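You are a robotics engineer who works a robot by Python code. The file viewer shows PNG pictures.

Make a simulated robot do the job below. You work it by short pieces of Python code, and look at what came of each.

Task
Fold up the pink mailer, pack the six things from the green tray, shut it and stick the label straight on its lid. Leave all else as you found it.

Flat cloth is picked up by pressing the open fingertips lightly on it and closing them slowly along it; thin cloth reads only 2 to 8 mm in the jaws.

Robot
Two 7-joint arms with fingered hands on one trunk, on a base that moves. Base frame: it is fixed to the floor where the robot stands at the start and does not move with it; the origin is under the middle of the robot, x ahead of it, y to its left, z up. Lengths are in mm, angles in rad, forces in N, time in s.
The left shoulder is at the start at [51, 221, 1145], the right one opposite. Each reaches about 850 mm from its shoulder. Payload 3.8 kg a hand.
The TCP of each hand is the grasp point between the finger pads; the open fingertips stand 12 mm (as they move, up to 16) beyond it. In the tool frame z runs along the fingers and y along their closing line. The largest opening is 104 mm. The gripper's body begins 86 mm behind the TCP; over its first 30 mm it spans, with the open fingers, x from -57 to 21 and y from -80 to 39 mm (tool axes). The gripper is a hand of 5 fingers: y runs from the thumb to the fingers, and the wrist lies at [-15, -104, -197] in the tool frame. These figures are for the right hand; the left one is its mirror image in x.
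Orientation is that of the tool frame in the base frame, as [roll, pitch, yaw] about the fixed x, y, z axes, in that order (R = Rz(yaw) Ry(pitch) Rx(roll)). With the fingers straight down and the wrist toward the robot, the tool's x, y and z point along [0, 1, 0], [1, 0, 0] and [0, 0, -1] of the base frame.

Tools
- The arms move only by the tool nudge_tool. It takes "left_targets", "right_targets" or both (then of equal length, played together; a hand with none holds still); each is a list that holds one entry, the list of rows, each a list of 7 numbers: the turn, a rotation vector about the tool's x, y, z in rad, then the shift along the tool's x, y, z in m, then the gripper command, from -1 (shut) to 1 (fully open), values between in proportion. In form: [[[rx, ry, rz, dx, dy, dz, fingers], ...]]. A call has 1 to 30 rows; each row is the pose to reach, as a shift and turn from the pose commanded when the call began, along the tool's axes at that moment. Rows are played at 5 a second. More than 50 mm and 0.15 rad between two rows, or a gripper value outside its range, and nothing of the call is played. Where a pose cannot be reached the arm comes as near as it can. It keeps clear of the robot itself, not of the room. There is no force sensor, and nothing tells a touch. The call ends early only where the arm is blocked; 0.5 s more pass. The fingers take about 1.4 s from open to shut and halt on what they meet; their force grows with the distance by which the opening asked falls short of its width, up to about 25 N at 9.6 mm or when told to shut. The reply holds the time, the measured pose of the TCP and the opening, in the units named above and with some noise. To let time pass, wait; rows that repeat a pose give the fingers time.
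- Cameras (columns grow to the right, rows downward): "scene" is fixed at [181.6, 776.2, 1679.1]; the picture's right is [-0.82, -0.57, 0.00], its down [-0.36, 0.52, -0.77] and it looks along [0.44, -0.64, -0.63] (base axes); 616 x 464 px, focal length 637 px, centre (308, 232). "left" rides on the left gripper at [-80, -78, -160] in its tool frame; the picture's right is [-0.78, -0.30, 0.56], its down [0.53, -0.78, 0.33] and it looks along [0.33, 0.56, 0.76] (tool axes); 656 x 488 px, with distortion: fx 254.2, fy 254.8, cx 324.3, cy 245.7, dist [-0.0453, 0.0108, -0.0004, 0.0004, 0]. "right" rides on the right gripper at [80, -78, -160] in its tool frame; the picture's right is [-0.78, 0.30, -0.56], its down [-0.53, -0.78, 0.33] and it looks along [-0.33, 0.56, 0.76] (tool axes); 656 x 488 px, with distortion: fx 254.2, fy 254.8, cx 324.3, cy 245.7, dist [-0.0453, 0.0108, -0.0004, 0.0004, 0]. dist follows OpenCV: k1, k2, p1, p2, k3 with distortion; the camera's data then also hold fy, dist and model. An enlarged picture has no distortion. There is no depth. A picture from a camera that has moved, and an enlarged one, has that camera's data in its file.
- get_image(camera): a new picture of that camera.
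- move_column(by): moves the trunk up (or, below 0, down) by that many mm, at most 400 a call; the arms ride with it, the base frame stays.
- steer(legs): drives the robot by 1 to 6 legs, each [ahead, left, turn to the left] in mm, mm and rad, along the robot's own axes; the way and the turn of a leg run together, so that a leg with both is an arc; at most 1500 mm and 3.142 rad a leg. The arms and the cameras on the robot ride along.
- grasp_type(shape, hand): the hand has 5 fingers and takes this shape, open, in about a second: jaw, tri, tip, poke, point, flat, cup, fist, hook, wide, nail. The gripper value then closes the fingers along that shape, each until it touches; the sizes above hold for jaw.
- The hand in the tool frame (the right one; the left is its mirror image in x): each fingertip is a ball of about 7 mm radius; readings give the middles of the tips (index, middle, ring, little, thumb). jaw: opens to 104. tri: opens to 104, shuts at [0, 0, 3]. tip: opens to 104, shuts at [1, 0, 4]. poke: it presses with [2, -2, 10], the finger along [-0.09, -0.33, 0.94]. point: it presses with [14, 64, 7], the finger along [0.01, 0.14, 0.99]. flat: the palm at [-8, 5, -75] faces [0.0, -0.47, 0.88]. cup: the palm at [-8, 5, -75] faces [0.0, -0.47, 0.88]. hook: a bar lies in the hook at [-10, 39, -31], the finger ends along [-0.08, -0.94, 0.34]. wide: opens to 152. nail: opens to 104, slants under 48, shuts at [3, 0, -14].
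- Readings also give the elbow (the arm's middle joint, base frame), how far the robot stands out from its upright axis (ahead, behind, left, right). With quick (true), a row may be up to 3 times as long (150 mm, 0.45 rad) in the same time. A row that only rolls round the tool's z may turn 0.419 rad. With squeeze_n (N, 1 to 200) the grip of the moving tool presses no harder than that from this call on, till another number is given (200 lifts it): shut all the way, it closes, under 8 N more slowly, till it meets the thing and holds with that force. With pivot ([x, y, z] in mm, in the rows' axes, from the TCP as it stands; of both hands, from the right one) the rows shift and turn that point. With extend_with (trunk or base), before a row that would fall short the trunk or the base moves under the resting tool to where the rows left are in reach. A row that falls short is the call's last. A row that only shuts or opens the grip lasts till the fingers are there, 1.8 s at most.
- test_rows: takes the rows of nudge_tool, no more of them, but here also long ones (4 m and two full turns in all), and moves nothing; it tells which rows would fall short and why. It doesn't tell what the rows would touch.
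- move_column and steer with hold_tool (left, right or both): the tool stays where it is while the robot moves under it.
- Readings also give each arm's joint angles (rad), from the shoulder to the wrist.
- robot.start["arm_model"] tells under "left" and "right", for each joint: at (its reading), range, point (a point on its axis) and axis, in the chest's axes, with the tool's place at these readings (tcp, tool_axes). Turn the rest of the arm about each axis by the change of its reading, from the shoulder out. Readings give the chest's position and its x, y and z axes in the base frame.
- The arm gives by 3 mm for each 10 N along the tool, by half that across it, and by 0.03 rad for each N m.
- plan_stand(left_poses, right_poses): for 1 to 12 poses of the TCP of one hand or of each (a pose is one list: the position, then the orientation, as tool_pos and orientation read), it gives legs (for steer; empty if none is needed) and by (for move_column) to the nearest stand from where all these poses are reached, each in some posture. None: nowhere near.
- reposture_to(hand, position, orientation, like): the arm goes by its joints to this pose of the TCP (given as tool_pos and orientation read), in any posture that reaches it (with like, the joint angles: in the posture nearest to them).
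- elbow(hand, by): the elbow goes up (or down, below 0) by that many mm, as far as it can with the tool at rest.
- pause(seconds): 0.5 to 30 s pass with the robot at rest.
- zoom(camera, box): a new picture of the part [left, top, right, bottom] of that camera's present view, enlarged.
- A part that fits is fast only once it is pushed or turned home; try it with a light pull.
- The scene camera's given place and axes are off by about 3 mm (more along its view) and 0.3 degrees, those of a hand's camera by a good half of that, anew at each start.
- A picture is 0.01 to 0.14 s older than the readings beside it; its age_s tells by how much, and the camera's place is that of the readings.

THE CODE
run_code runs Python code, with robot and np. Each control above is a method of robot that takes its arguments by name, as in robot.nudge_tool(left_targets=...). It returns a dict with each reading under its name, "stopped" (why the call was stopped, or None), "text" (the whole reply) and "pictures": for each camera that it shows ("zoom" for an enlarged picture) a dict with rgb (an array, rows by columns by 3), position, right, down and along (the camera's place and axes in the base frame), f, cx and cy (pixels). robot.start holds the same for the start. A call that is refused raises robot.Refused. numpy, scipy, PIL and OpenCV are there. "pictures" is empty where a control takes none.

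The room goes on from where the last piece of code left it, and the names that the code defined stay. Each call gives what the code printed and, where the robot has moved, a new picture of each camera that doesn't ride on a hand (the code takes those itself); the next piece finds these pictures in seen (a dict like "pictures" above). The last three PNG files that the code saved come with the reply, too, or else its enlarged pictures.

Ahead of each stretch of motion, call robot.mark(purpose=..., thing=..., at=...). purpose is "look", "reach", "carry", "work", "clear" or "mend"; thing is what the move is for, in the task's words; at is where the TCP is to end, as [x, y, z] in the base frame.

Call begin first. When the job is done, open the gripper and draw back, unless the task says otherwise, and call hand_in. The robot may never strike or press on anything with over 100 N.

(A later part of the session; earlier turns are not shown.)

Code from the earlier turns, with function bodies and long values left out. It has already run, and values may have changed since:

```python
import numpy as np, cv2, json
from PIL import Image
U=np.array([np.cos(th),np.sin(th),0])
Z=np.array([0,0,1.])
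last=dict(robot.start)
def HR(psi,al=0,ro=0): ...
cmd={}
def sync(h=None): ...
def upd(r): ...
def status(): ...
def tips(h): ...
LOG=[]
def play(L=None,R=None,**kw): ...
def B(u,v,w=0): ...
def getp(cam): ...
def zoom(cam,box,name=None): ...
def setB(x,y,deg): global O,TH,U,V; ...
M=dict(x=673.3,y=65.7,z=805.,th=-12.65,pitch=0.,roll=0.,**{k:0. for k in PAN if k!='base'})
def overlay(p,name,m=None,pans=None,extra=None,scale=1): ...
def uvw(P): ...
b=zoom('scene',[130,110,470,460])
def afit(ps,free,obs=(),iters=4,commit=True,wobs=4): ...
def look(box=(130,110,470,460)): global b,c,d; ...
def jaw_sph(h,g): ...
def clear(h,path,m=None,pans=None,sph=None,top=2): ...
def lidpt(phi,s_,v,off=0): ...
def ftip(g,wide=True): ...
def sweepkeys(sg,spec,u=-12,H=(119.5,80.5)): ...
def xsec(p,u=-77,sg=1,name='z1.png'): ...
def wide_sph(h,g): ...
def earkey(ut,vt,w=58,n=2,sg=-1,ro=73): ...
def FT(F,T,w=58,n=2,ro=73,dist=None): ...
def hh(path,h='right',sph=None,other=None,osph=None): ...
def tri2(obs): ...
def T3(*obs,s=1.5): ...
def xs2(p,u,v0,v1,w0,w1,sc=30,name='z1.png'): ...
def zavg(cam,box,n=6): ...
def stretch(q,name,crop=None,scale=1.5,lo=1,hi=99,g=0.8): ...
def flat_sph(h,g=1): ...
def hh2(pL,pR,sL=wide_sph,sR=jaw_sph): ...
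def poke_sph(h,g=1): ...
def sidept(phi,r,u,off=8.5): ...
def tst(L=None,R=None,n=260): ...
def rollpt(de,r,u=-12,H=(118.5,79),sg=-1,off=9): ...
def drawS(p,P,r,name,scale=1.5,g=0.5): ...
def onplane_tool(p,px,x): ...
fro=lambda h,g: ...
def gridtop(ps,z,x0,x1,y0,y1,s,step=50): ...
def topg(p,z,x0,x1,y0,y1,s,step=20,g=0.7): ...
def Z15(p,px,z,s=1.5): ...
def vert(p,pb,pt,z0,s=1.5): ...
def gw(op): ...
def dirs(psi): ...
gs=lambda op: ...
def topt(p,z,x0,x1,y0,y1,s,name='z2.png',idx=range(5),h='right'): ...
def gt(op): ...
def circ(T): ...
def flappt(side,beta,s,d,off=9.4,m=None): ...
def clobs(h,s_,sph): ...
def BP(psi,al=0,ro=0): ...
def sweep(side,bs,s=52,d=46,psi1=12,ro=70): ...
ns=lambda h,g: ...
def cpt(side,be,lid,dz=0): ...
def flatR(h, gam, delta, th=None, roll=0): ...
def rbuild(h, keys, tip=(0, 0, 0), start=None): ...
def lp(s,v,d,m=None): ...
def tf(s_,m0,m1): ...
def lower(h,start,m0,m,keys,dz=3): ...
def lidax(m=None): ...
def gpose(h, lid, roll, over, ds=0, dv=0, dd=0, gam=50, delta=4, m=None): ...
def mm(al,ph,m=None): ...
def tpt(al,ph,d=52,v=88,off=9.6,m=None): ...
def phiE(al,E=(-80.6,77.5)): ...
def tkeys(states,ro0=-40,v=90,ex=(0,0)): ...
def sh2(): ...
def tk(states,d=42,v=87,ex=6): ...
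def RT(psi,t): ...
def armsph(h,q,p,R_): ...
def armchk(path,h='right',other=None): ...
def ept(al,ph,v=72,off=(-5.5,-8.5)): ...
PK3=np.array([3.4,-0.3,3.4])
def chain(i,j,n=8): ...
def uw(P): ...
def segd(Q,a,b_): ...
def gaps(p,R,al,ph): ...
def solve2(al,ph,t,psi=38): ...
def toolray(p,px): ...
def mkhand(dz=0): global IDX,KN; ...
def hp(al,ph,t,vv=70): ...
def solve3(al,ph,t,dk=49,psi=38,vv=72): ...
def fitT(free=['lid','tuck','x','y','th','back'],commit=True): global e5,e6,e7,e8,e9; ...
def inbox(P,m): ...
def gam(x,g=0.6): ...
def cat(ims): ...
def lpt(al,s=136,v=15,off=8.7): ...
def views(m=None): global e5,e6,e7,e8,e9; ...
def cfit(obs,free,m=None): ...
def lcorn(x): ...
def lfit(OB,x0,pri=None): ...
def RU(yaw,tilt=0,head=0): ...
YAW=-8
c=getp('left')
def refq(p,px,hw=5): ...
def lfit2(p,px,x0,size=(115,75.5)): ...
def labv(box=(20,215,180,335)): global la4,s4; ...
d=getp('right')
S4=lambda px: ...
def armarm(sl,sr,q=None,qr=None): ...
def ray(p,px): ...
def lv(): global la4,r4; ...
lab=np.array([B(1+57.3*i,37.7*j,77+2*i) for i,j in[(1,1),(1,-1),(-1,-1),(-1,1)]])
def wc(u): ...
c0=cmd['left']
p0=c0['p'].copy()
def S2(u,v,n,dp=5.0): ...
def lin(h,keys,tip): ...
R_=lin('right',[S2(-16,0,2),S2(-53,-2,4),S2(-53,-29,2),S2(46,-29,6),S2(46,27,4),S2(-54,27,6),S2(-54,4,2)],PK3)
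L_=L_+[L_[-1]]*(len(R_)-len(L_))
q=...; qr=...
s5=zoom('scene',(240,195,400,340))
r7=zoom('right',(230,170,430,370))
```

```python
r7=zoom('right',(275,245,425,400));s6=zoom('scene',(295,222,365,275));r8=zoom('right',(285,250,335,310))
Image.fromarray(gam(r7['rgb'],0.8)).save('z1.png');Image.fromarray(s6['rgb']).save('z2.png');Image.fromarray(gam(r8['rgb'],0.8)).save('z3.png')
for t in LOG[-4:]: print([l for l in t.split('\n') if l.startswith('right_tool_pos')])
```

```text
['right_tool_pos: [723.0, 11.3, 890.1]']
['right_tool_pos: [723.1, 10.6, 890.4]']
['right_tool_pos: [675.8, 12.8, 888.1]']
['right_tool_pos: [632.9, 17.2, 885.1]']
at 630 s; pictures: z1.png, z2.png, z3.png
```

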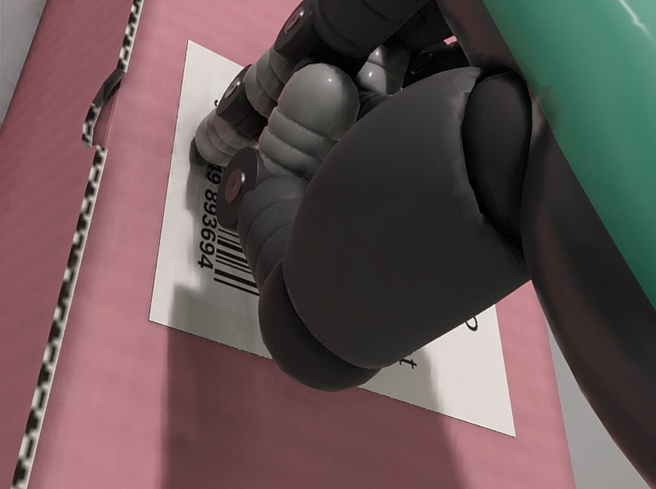

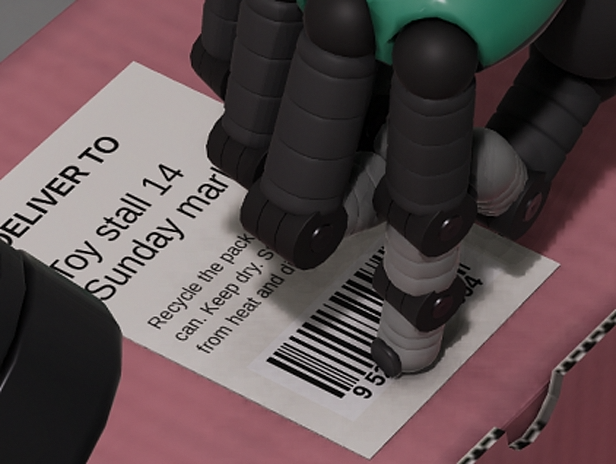

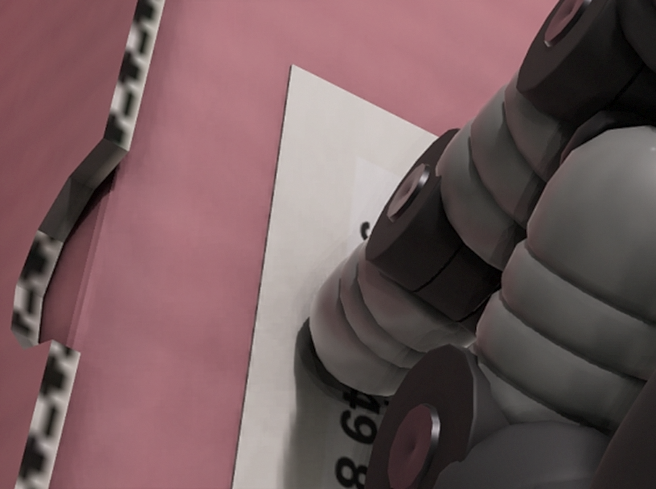

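```python
R_=lin('right',[S2(-54,25,2,8.5),S2(-54,-28,4,8.5),S2(-32,-27,2,8),S2(-32,24,4,8),S2(-12,0,2,7)],PK3)
robot.mark(purpose='work',thing='label',at=B(-12,0,84).round().tolist())
play(None,R_[:6]);print(uvw(tips('right')[0]))
play(None,R_[6:]);print(uvw(tips('right')[0]))
s5=zoom('scene',(240,195,400,340));Image.fromarray(s5['rgb']).save('z1.png')
```

```text
NOTE ["right joints allow a turn about the tool's z of: [0.349, -2.618]"]
left pos [741.2 302.1 977.5] par [179.6 -79.8   0.1] dev [-3.8  2.1  2.5] [-0.002  0.003 -0.006] open 95.6 q [ 2.16  1.22 -2.15  2.13 -2.21  0.94  1.15]
right pos [631.6 -11.7 885.6] par [82.6 14.6 -0.3] dev [0.2 3.5 6.3] [ 0.011 -0.006  0.   ] open 0.0 q [ 1.78  0.88 -1.92  1.85  2.27 -0.56 -0.98]
[-49.673 -12.955  78.378]
NOTE ["right joints allow a turn about the tool's z of: [0.524, -2.443]"]
left pos [741.9 302.  977.6] par [179.5 -79.8   0.1] dev [-3.1  2.   2.6] [-0.002  0.004 -0.008] open 95.6 q [ 2.17  1.23 -2.15  2.13 -2.21  0.94  1.14]
right pos [673.3  10.9 886.6] par [82.8 14.2  0.1] dev [-1.  -0.5  4. ] [0.004 0.001 0.004] open 0.0 q [ 1.76  0.73 -1.88  1.65  2.34 -0.61 -1.01]
[-9.948  5.266 78.643]
at 634 s; pictures: scene, z1.png
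```

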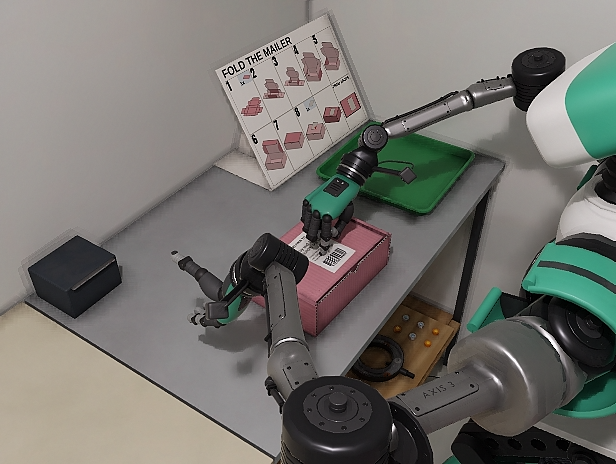

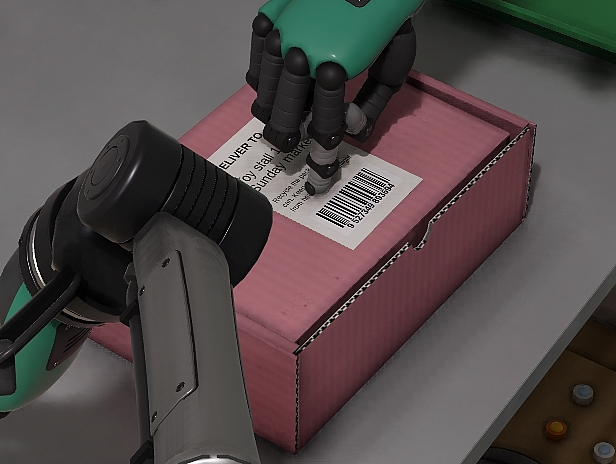

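```python
look();s7=zoom('scene',(300,195,400,270));r7=zoom('right',(225,140,375,290));l7=zoom('left',(20,170,190,310));s8=zoom('scene',(300,270,360,315))
Image.fromarray(cat([s7['rgb'],s8['rgb']])).save('z1.png');Image.fromarray(cat([gam(r7['rgb'],0.8),gam(l7['rgb'],0.8)])).save('z2.png');Image.fromarray(cat([c['rgb'],d['rgb']])).save('z3.png')
```

```text
at 636 s; pictures: z1.png, z2.png, z3.png
```

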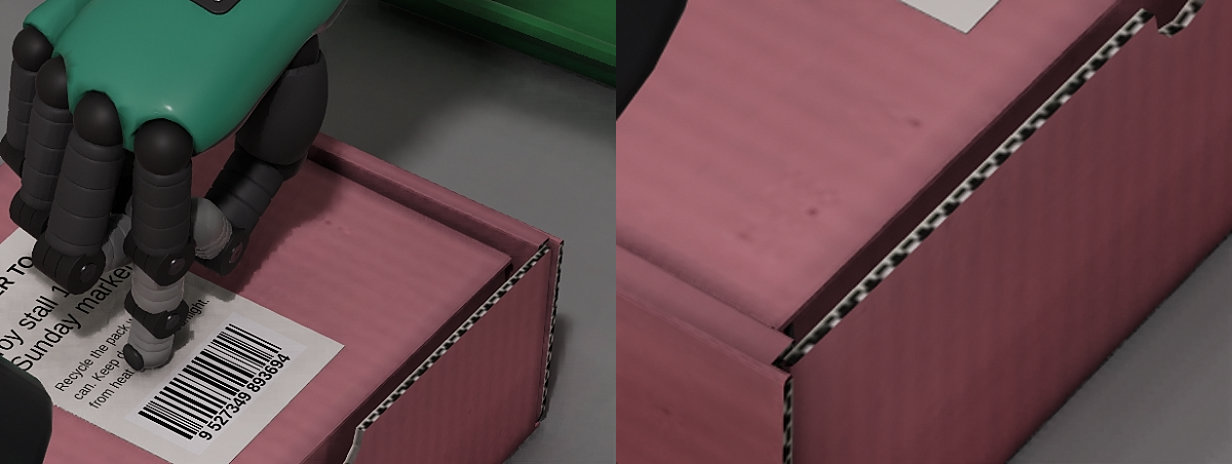

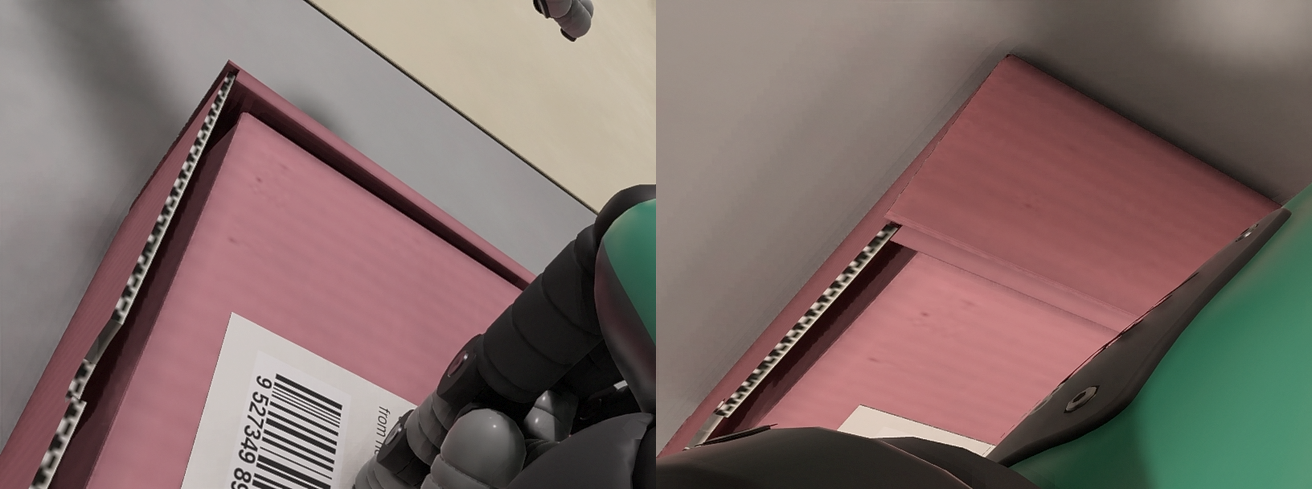

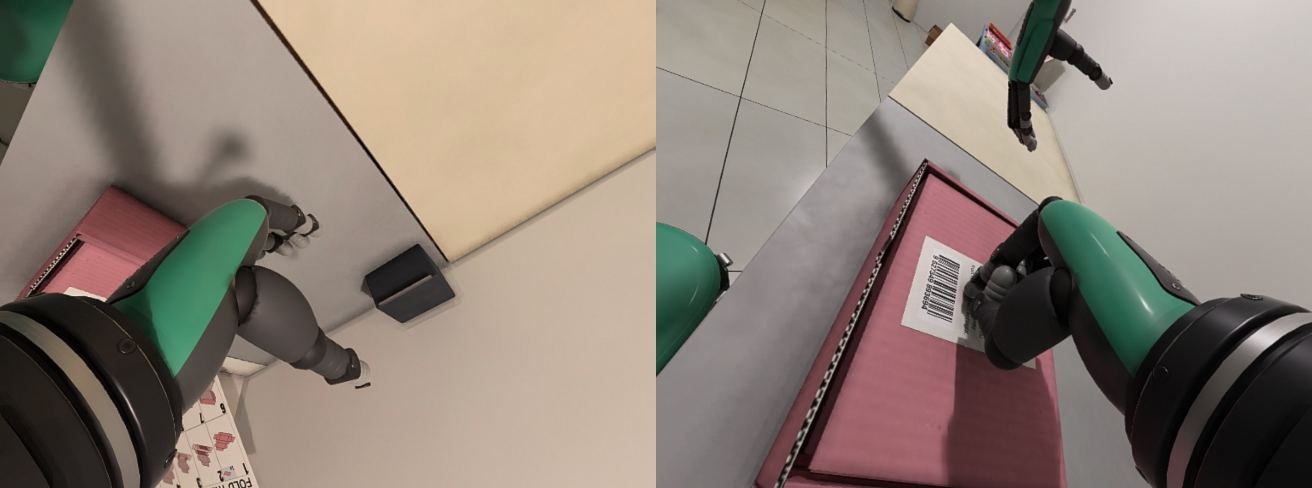

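```python
M.update(back=86,lid=96);m=afit([b,s5,s7,d,r7,c,l7],['x','y','th'],iters=6)
RF=RU(0,16,M['th']);offL5=np.array([2.0,-1,-1.5])
L_=rbuild('left',[(np.array([700,205,968.]),RU(0,13,0),4,gt(40)),(np.array([628,110,945.]),RF,4,gt(6)),(B(-99,52,108)+offL5,RF,2,gt(4)),(B(-97,42,60)+offL5,RF,3,gt(4))])
R_=rbuild('right',[(B(-6,0,100),None,2),(B(55,18,112),None,4),(B(102,36,102),None,3),(B(101,38,65),None,4)],tip=PK3)
L2=rbuild('left',[(B(-88,42,60)+offL5,RF,4)],start=L_[-1]);R2=rbuild('right',[(B(77,38,65),None,4)],tip=PK3,start=R_[-1])
print(tst(L_+L2,R_+R2));hh2(L_[::2],R_[::2],jaw_sph,poke_sph)
q=qr=None
for sl,sr in zip((L_+L2)[::2],(R_+R2)[::2]): q,qr=armarm(sl,sr,q,qr)
clear('left',L_,pans=['lid','front','oL']);clear('right',R_[::2]+R2[-1:],pans=['lid','back'],sph=poke_sph)
```

```text
{'x': 679.2, 'y': 16.0, 'th': -2.9} pts [77, 104, 38, 130, 58, 73, 73] median 2.65
every row is in reach
0 182 f3kn f1mid | 1 135 f3dist f1mid | 2 99 f3tip f0mid | 3 110 f2tip f0mid | 4 159 f3tip cam | 5 168 thtip cam | 6 170 thdist cam | 
0.0 0.0 [ 2.15  1.16 -2.14  2.16 -2.23  0.98  1.24] [ 1.78  0.72 -1.88  1.65  2.34 -0.62 -0.99] 175 hand hand
0.0 0.0 [ 2.13  1.05 -2.11  2.22 -2.24  1.08  1.4 ] [ 1.8   0.7  -1.86  1.61  2.35 -0.65 -0.98] 127 hand hand
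0.0 0.0 [ 2.11  0.92 -2.08  2.28 -2.23  1.17  1.54] [ 1.77  0.6  -1.81  1.43  2.4  -0.73 -1.03] 106 hand hand
0.0 0.0 [ 2.08  0.78 -2.04  2.34 -2.22  1.24  1.68] [ 1.73  0.47 -1.77  1.19  2.44 -0.82 -1.11] 132 hand hand
0.0 0.0 [ 2.    0.59 -2.02  2.39 -2.27  1.36  1.9 ] [ 1.68  0.34 -1.74  0.96  2.46 -0.9  -1.19] 168 body cam
0.0 0.0 [ 1.91  0.47 -2.05  2.36 -2.36  1.4   2.01] [ 1.65  0.33 -1.74  0.95  2.46 -0.89 -1.21] 174 body cam
0.0 0.0 [ 1.84  0.43 -2.11  2.3  -2.45  1.38  2.05] [ 1.61  0.32 -1.74  0.92  2.47 -0.87 -1.24] 173 body cam
0.0 0.0 [ 1.84  0.43 -2.11  2.29 -2.45  1.37  2.04] [ 1.63  0.36 -1.75  1.02  2.45 -0.83 -1.21] 159 body cam
0.0 0.0 [ 1.85  0.43 -2.11  2.28 -2.44  1.36  2.03] [ 1.64  0.4  -1.77  1.11  2.44 -0.78 -1.18] 145 body cam
0 [ 44. 263. 169.] [(92, 'oL', 'f3mid'), (104, 'lid', 'f3mid')] low 914 f0mid
1 [ 34. 239. 168.] [(74, 'oL', 'f3mid'), (84, 'lid', 'f3mid')] low 919 f0mid
2 [ 23. 214. 166.] [(57, 'oL', 'f3mid'), (67, 'lid', 'f3mid')] low 922 f0mid
3 [ 11. 190. 163.] [(45, 'oL', 'f3mid'), (54, 'lid', 'f3mid')] low 923 f0mid
4 [ -3. 165. 160.] [(42, 'oL', 'f3mid'), (46, 'lid', 'f3mid')] low 924 f3mid
5 [-19. 139. 155.] [(41, 'oL', 'f1mid'), (44, 'front', 'f2mid')] low 923 f3mid
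6 [-37. 114. 148.] [(37, 'front', 'f1mid'), (37, 'oL', 'f0mid')] low 919 f3mid
7 [-56.  91. 140.] [(34, 'front', 'f1mid'), (40, 'oL', 'f0mid')] low 913 f0mid
8 [-81.  67. 125.] [(30, 'front', 'f1dist'), (36, 'lid', 'f1tip')] low 898 f0mid
9 [-97.  51. 106.] [(19, 'front', 'f1tip'), (28, 'lid', 'f1tip')] low 880 f0mid
10 [-97.  46.  90.] [(10, 'front', 'f1tip'), (19, 'lid', 'f1tip')] low 863 f0mid
11 [-96.  42.  74.] [(6, 'front', 'thtip'), (15, 'lid', 'thtip')] low 847 f0mid
12 [-95.  41.  58.] [(3, 'front', 'thtip'), (11, 'lid', 'thtip')] low 832 f0mid
0 [-4. -3. 93.] [(8, 'lid', 'f0tip'), (71, 'back', 'f3mid')] low 888 f0tip
1 [  5.   2. 108.] [(23, 'lid', 'f0tip'), (78, 'back', 'f0tip')] low 903 f0tip
2 [ 40.  12. 114.] [(28, 'lid', 'f0tip'), (49, 'back', 'f0tip')] low 909 f0tip
3 [ 77.  24. 114.] [(26, 'lid', 'f0tip'), (27, 'back', 'f0tip')] low 908 f0tip
4 [105.  35. 105.] [(23, 'back', 'f0tip'), (23, 'lid', 'f0tip')] low 900 f0tip
5 [105.  37.  91.] [(13, 'back', 'f0tip'), (13, 'lid', 'f0tip')] low 885 f0tip
6 [104.  37.  68.] [(9, 'back', 'f0dist'), (9, 'lid', 'f0dist')] low 863 f0tip
7 [80. 37. 68.] [(-3, 'back', 'f0tip'), (0, 'lid', 'f0dist')] low 863 f0tip
at 638 s; pictures: scene
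```

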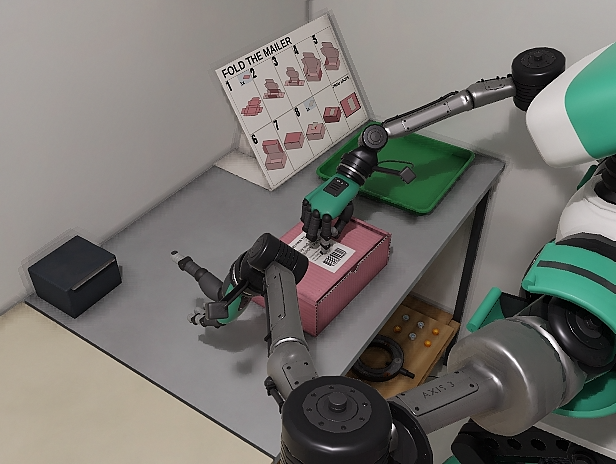

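```python
M.update(x=680.5,y=13,th=-2.2);setB(M['x'],M['y'],M['th']);RF=RU(0,16,M['th'])
L_=rbuild('left',[(np.array([700,205,968.]),RU(0,13,0),4,gt(40)),(np.array([628,110,945.]),RF,4,gt(6)),(B(-103,52,108)+offL5,RF,2,gt(4)),(B(-101,42,60)+offL5,RF,3,gt(4))])
R_=rbuild('right',[(B(-7,0,100),None,2),(B(55,18,112),None,4),(B(102,36,102),None,3),(B(101,38,63),None,4)],tip=PK3)
robot.mark(purpose='mend',thing='walls of the pink mailer',at=B(101,38,66).round().tolist())
play(L_,R_);look();print([uvw(t).round(1) for t in tips('left')],uvw(tips('right')[0]))
Image.fromarray(cat([overlay(c,None,pans=['lid','front','back']),overlay(d,None,pans=['lid','front','back'])])).save('z1.png')
```

```text
NOTE ["left joints allow a turn about the tool's z of: [1.745, -0.524]", "right joints allow a turn about the tool's z of: [0.873, -0.349]"]
left pos [581.4  59.9 863.2] par [178.  -74.1   0.1] dev [-1.8  2.1 -0.3] [-0.001 -0.001  0.003] open 3.5 q [ 1.84  0.39 -2.11  2.3  -2.44  1.4   2.09]
right pos [786.3  44.8 870.9] par [82.7 14.   0. ] dev [ 0.1 -1.3 -0.5] [ 0.    -0.     0.002] open 0.0 q [ 1.59  0.32 -1.69  0.92  2.42 -0.88 -1.23]
[array([-99.2,  49.4,  48.8]), array([-99.3,  31.9,  47.6]), array([-103.4,   15.6,   48.6]), array([-115.2,    0.2,   50.6]), array([-95. ,  43.8,  67.1])] [103.014  36.043  62.723]
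at 642 s; pictures: scene, z1.png
```

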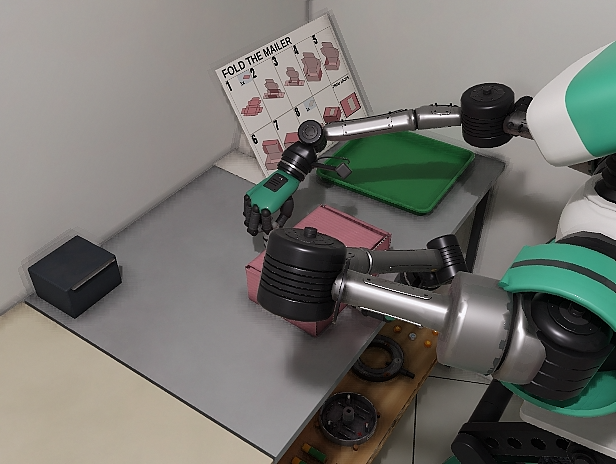

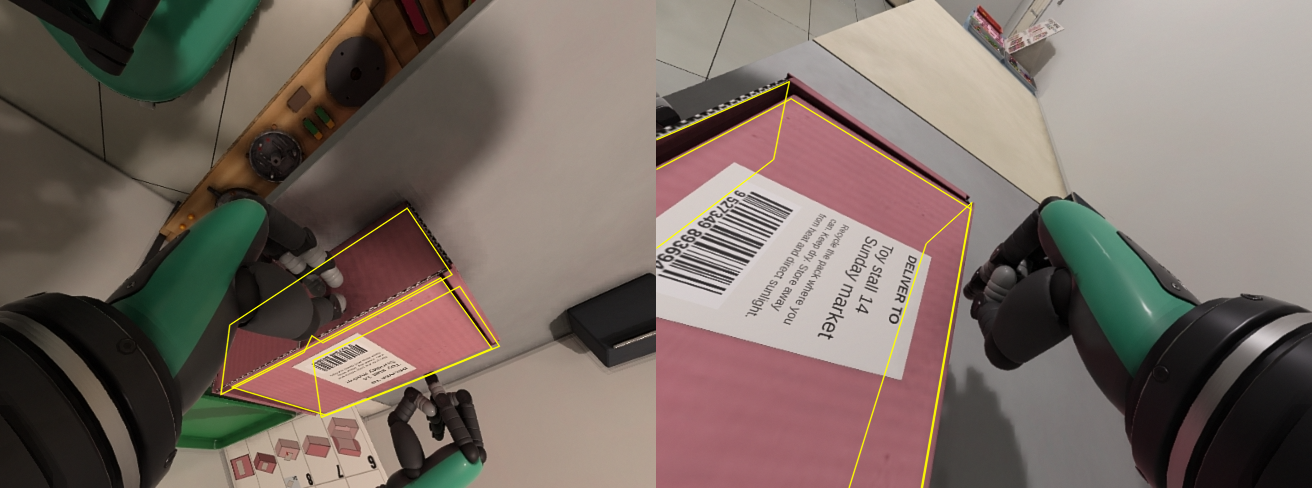

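```python
L2=rbuild('left',[(cmd['left']['p']+12*U,None,4)]);R2=rbuild('right',[(cmd['right']['p']-26*U,None,4)])
play(L2,R2);look();print([uvw(t).round(1) for t in tips('left')],uvw(tips('right')[0]))
l7=zoom('left',(370,220,530,370));r7=zoom('right',(120,60,380,255))
Image.fromarray(cat([gam(l7['rgb'],0.8),gam(r7['rgb'],0.8)])).save('z1.png')
```

```text
NOTE ["left joints allow a turn about the tool's z of: [1.745, -0.524]", "right joints allow a turn about the tool's z of: [0.698, -0.698]"]
left pos [585.9  58.  865.4] par [177.6 -73.9   0.1] dev [-9.3  0.6  1.9] [-0.002  0.002 -0.003] open 5.1 q [ 1.86  0.4  -2.1   2.3  -2.43  1.39  2.07]
right pos [767.4  44.3 873.5] par [81.8 14.1 -0.5] dev [ 7.2 -2.8  2.1] [ 0.001 -0.009 -0.013] open 0.0 q [ 1.63  0.42 -1.74  1.11  2.41 -0.78 -1.17]
[array([-94.6,  47.6,  51. ]), array([-94.9,  30.1,  49.8]), array([-99. ,  13.9,  50.8]), array([-110.9,   -1.4,   52.9]), array([-92.1,  42.3,  67. ])] [84.215 38.011 64.657]
at 643 s; pictures: scene, z1.png
```

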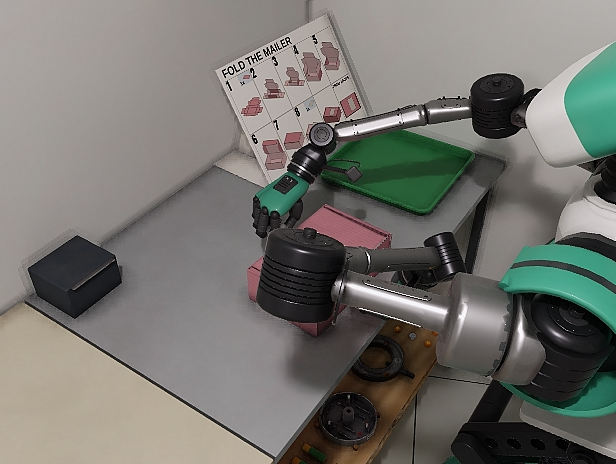

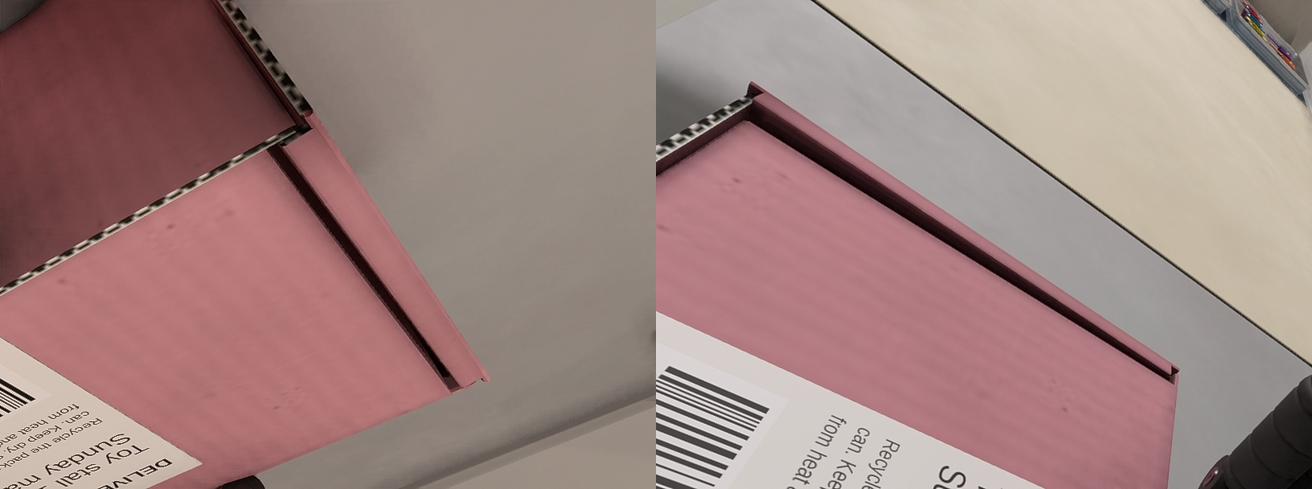

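```python
pl=cmd['left']['p'].copy();c1=cmd['right'];t0=c1['p']+c1['R']@PK3
L_=rbuild('left',[(pl-20*U+2*Z,None,2),(B(-108,55,112),None,3),(np.array([622,120,948.]),RF,3,gt(12)),(np.array([695,225,972.]),RU(0,13,0),4,gt(55)),(np.array([750,350,985.]),RU(0,10,0),5,1)])
R_=rbuild('right',[(t0+24*U+2*Z,None,2),(B(104,28,112),None,3),(B(60,-70,190),HR(*BP(70,12,0)),6),(B(10,-190,235),HR(*BP(55,10,0)),6)],tip=PK3)
print(tst(L_,R_));clear('left',L_[:12],pans=['lid','front','oL'])
ok=tst(L_,R_).startswith('every')
if ok:
    robot.mark(purpose='clear',thing='pink mailer',at=L_[-1]['p'].round().tolist())
    play(L_,R_)
    r=robot.grasp_type(shape='jaw',hand='right');upd(r);sync('right');cmd['right']['g']=1;status()
    look();s5=zoom('scene',(240,195,400,340));Image.fromarray(s5['rgb']).save('z1.png');Image.fromarray(cat([c['rgb'],d['rgb']])).save('z2.png')
```

```text
every row is in reach
0 [-100.   41.   59.] [(9, 'front', 'thtip'), (17, 'lid', 'thtip')] low 832 f0mid
1 [-107.   41.   60.] [(15, 'front', 'thtip'), (23, 'lid', 'thtip')] low 834 f0mid
2 [-107.   43.   72.] [(16, 'front', 'thtip'), (25, 'lid', 'thtip')] low 845 f0mid
3 [-108.   48.   93.] [(22, 'front', 'f1tip'), (30, 'lid', 'f1tip')] low 867 f0mid
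4 [-108.   55.  112.] [(31, 'front', 'f1tip'), (40, 'lid', 'f1tip')] low 885 f0mid
5 [-100.   67.  124.] [(35, 'front', 'f1tip'), (43, 'lid', 'f1tip')] low 897 f0mid
6 [-82.  84. 134.] [(37, 'front', 'f1dist'), (44, 'lid', 'f1tip')] low 906 f0mid
7 [-63. 105. 143.] [(38, 'front', 'f1dist'), (38, 'oL', 'f0mid')] low 914 f0mid
8 [-45. 128. 150.] [(37, 'front', 'f3mid'), (37, 'oL', 'f1mid')] low 919 f3mid
9 [-26. 156. 157.] [(39, 'oL', 'f2mid'), (40, 'front', 'f3mid')] low 922 f3mid
10 [ -9. 185. 163.] [(43, 'oL', 'f3mid'), (50, 'front', 'f3mid')] low 923 f3mid
11 [  6. 212. 167.] [(57, 'oL', 'f3mid'), (68, 'lid', 'f3mid')] low 923 f0mid
NOTE ["left joints allow a turn about the tool's z of: [1.396, -1.047]", "right joints allow a turn about the tool's z of: [3.491, -2.618]"]
left pos [748.2 349.8 985.3] par [180.  -79.9  -0.2] dev [-1.8 -0.2  0.3] [ 0.004  0.002 -0.   ] open 98.4 q [ 2.16  1.34 -2.13  2.08 -2.14  0.9   0.96]
right pos [ 684.2 -180.1 1044.3] par [52.6 10.1  0.1] dev [-1.5 -0.6  0.9] [ 0.002  0.001 -0.003] open 0.0 q [ 2.22  1.23 -1.94  1.87  2.06 -0.85 -0.41]
left pos [748.2 349.9 985.3] par [180.  -79.9  -0.2] dev [-1.8 -0.1  0.3] [ 0.003  0.002 -0.   ] open 98.4 q [ 2.16  1.34 -2.13  2.08 -2.14  0.9   0.96]
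right pos [ 684.1 -180.1 1044.7] par [52.7 10.   0.1] dev [0. 0. 0.] [0. 0. 0.] open 94.1 q [ 2.22  1.23 -1.94  1.87  2.06 -0.85 -0.41]
at 648 s; pictures: scene, z1.png, z2.png
```

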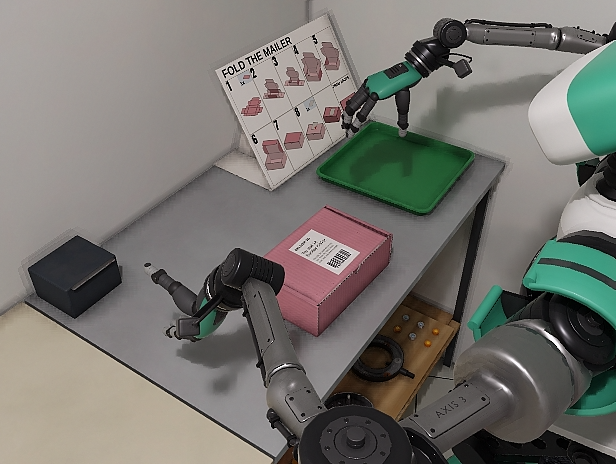

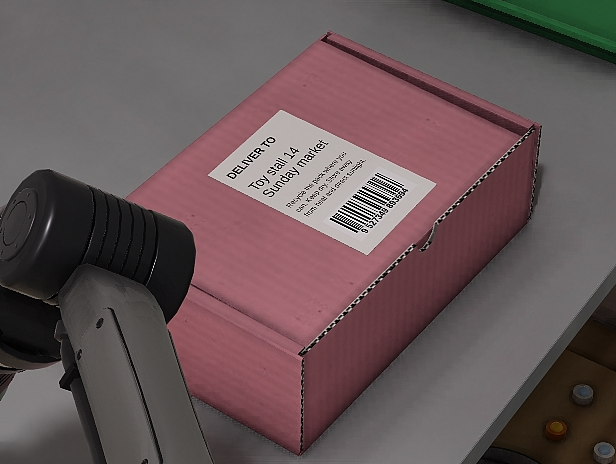

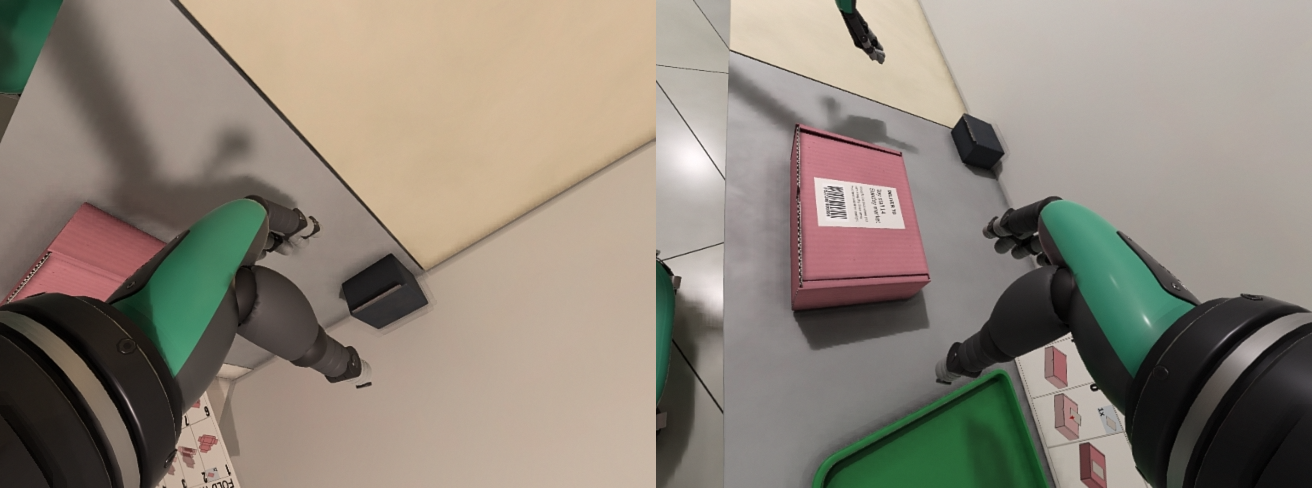

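```python
ra=zoom('right',(120,110,300,325));upd(robot.pause(seconds=10));rb=zoom('right',(120,110,300,325));s6=zoom('scene',(240,195,400,340))
df=np.abs(s6['rgb'].astype(int)-s5['rgb'].astype(int)).max(2);print('changed px',(cv2.GaussianBlur(df.astype(np.float32),(0,0),1.5)>30).sum())
q=refq(s6,[(207,174),(280,110),(436,185),(366,255)]);P=np.array([Z15(s6,a,z,s=1) for a,z in zip(q,(880.5,880.5,876.5,876.5))])
hd=lambda a,b_: round(float(np.degrees(np.arctan2(*(b_-a)[1::-1]))),1)
print('label',P.round(1).tolist(),'long',hd(P[3],P[0]),hd(P[2],P[1]),'short',hd(P[1],P[0])-90,hd(P[2],P[3])-90,'centre',P.mean(0).round(1))
F=[Z15(s6,a,882,s=1) for a in [(303,357),(541,126),(328,32)]];print('box front',hd(F[1],F[0])-90,'right side',hd(F[1],F[2]),'centre',((F[0]+F[2])/2).round(1))
now=getp('scene');st=robot.start['pictures']['scene']['rgb']
Image.fromarray(cat([st,now['rgb']])).save('z1.png');Image.fromarray(cat([rb['rgb'],s6['rgb']])).save('z2.png');Image.fromarray(((st.astype(int)+now['rgb'])//2).astype(np.uint8)).resize((1232,928)).save('z3.png')
```

```text
changed px 0
label [[734.6, 44.0, 880.5], [733.7, -32.2, 880.5], [619.8, -31.0, 876.5], [620.8, 45.0, 876.5]] long -0.5 -0.6 short -0.7000000000000028 -0.7000000000000028 centre [677.2   6.4 878.5]
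box front -2.700000000000003 right side -2.1 centre [677.4  11.8 882. ]
at 658 s; pictures: scene, z1.png, z2.png, z3.png
```

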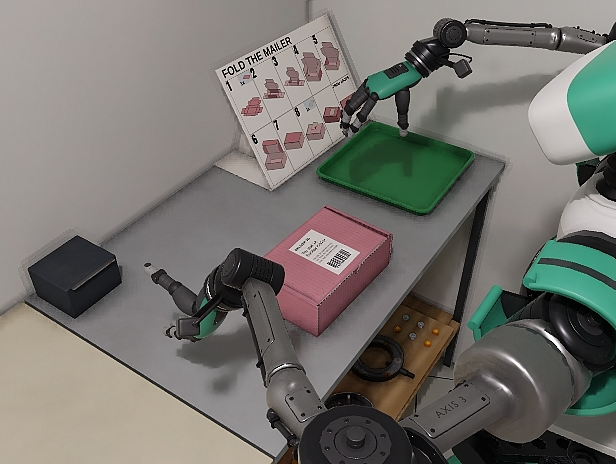

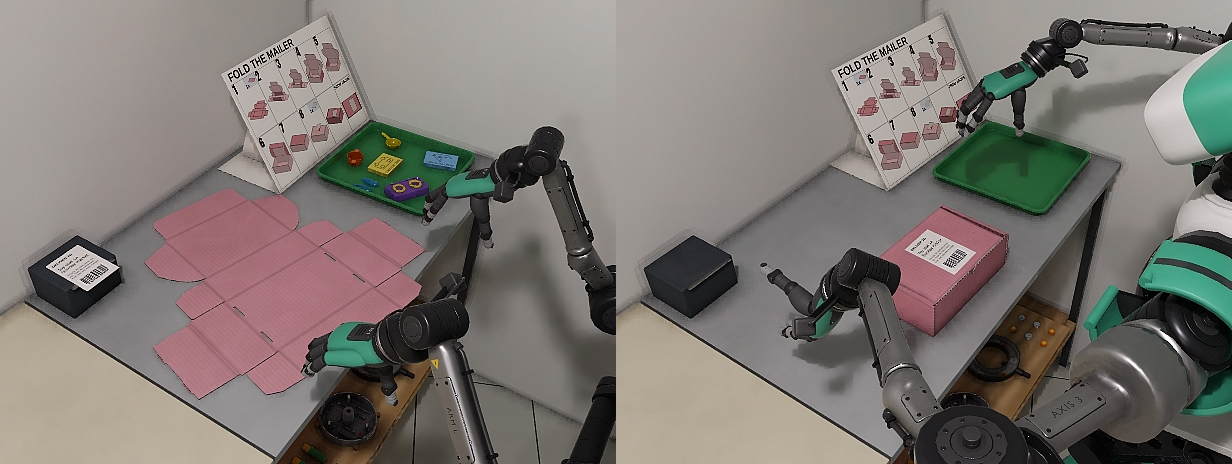

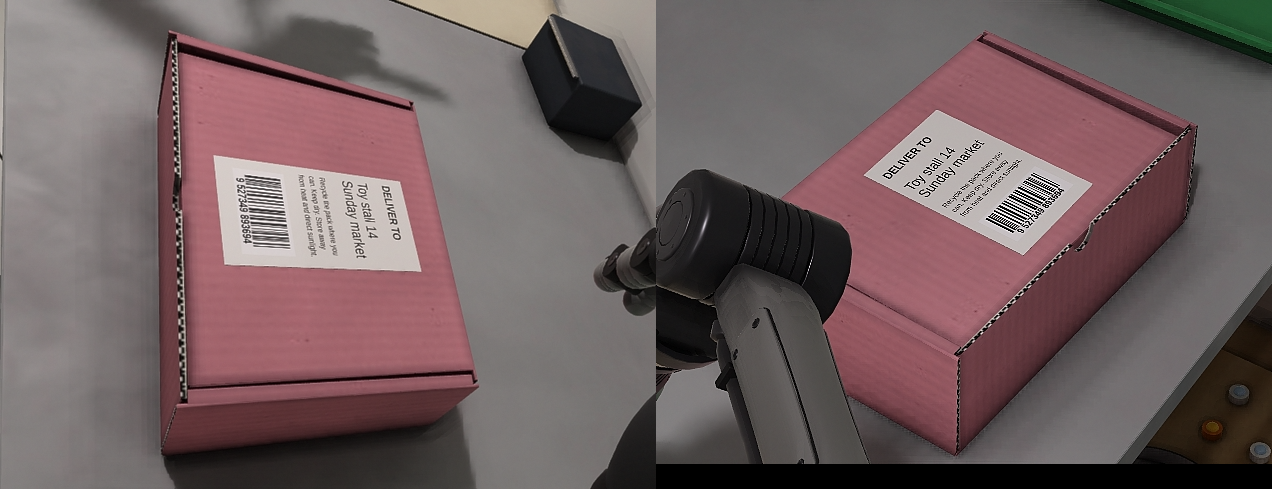

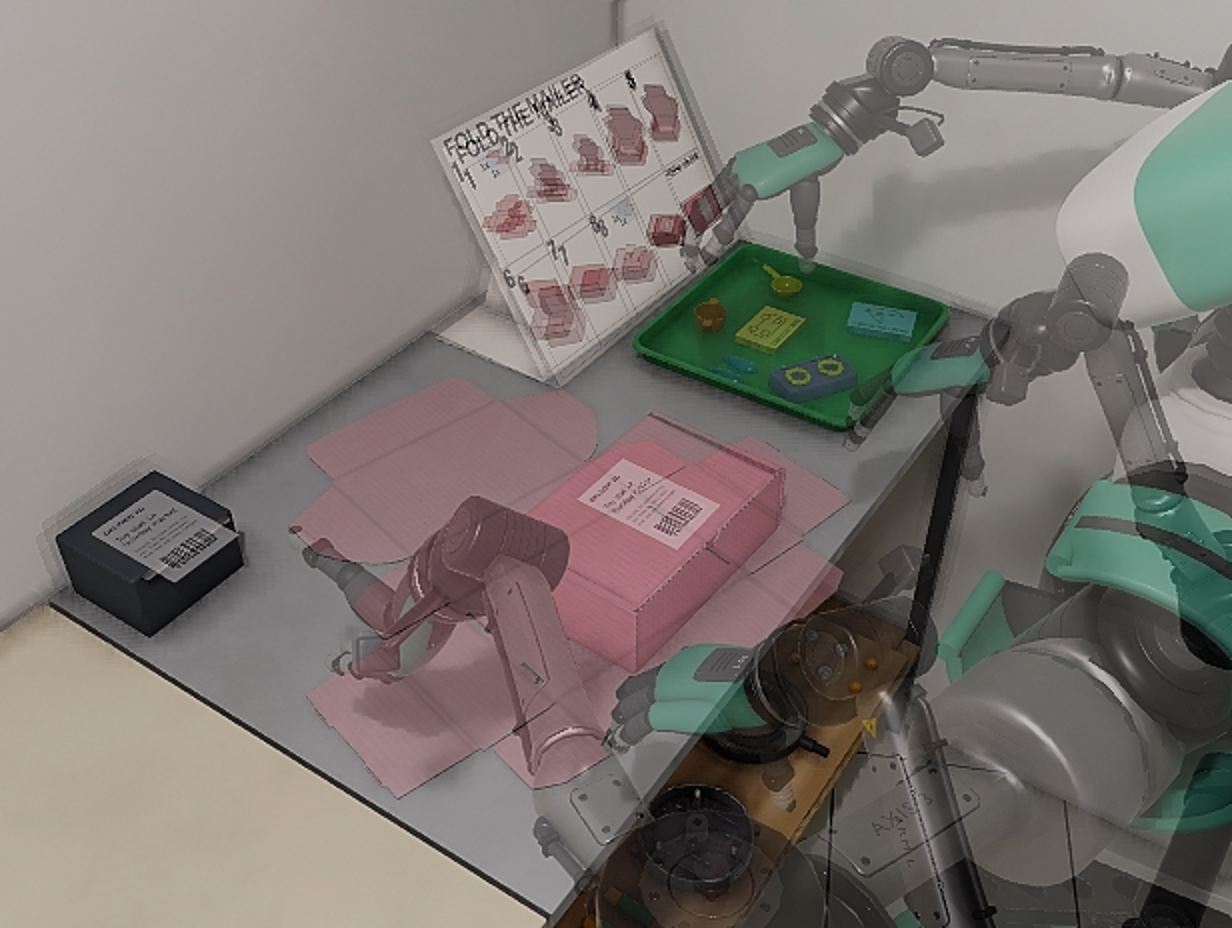

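Request:
hand_in()

```text
Handed in.
```

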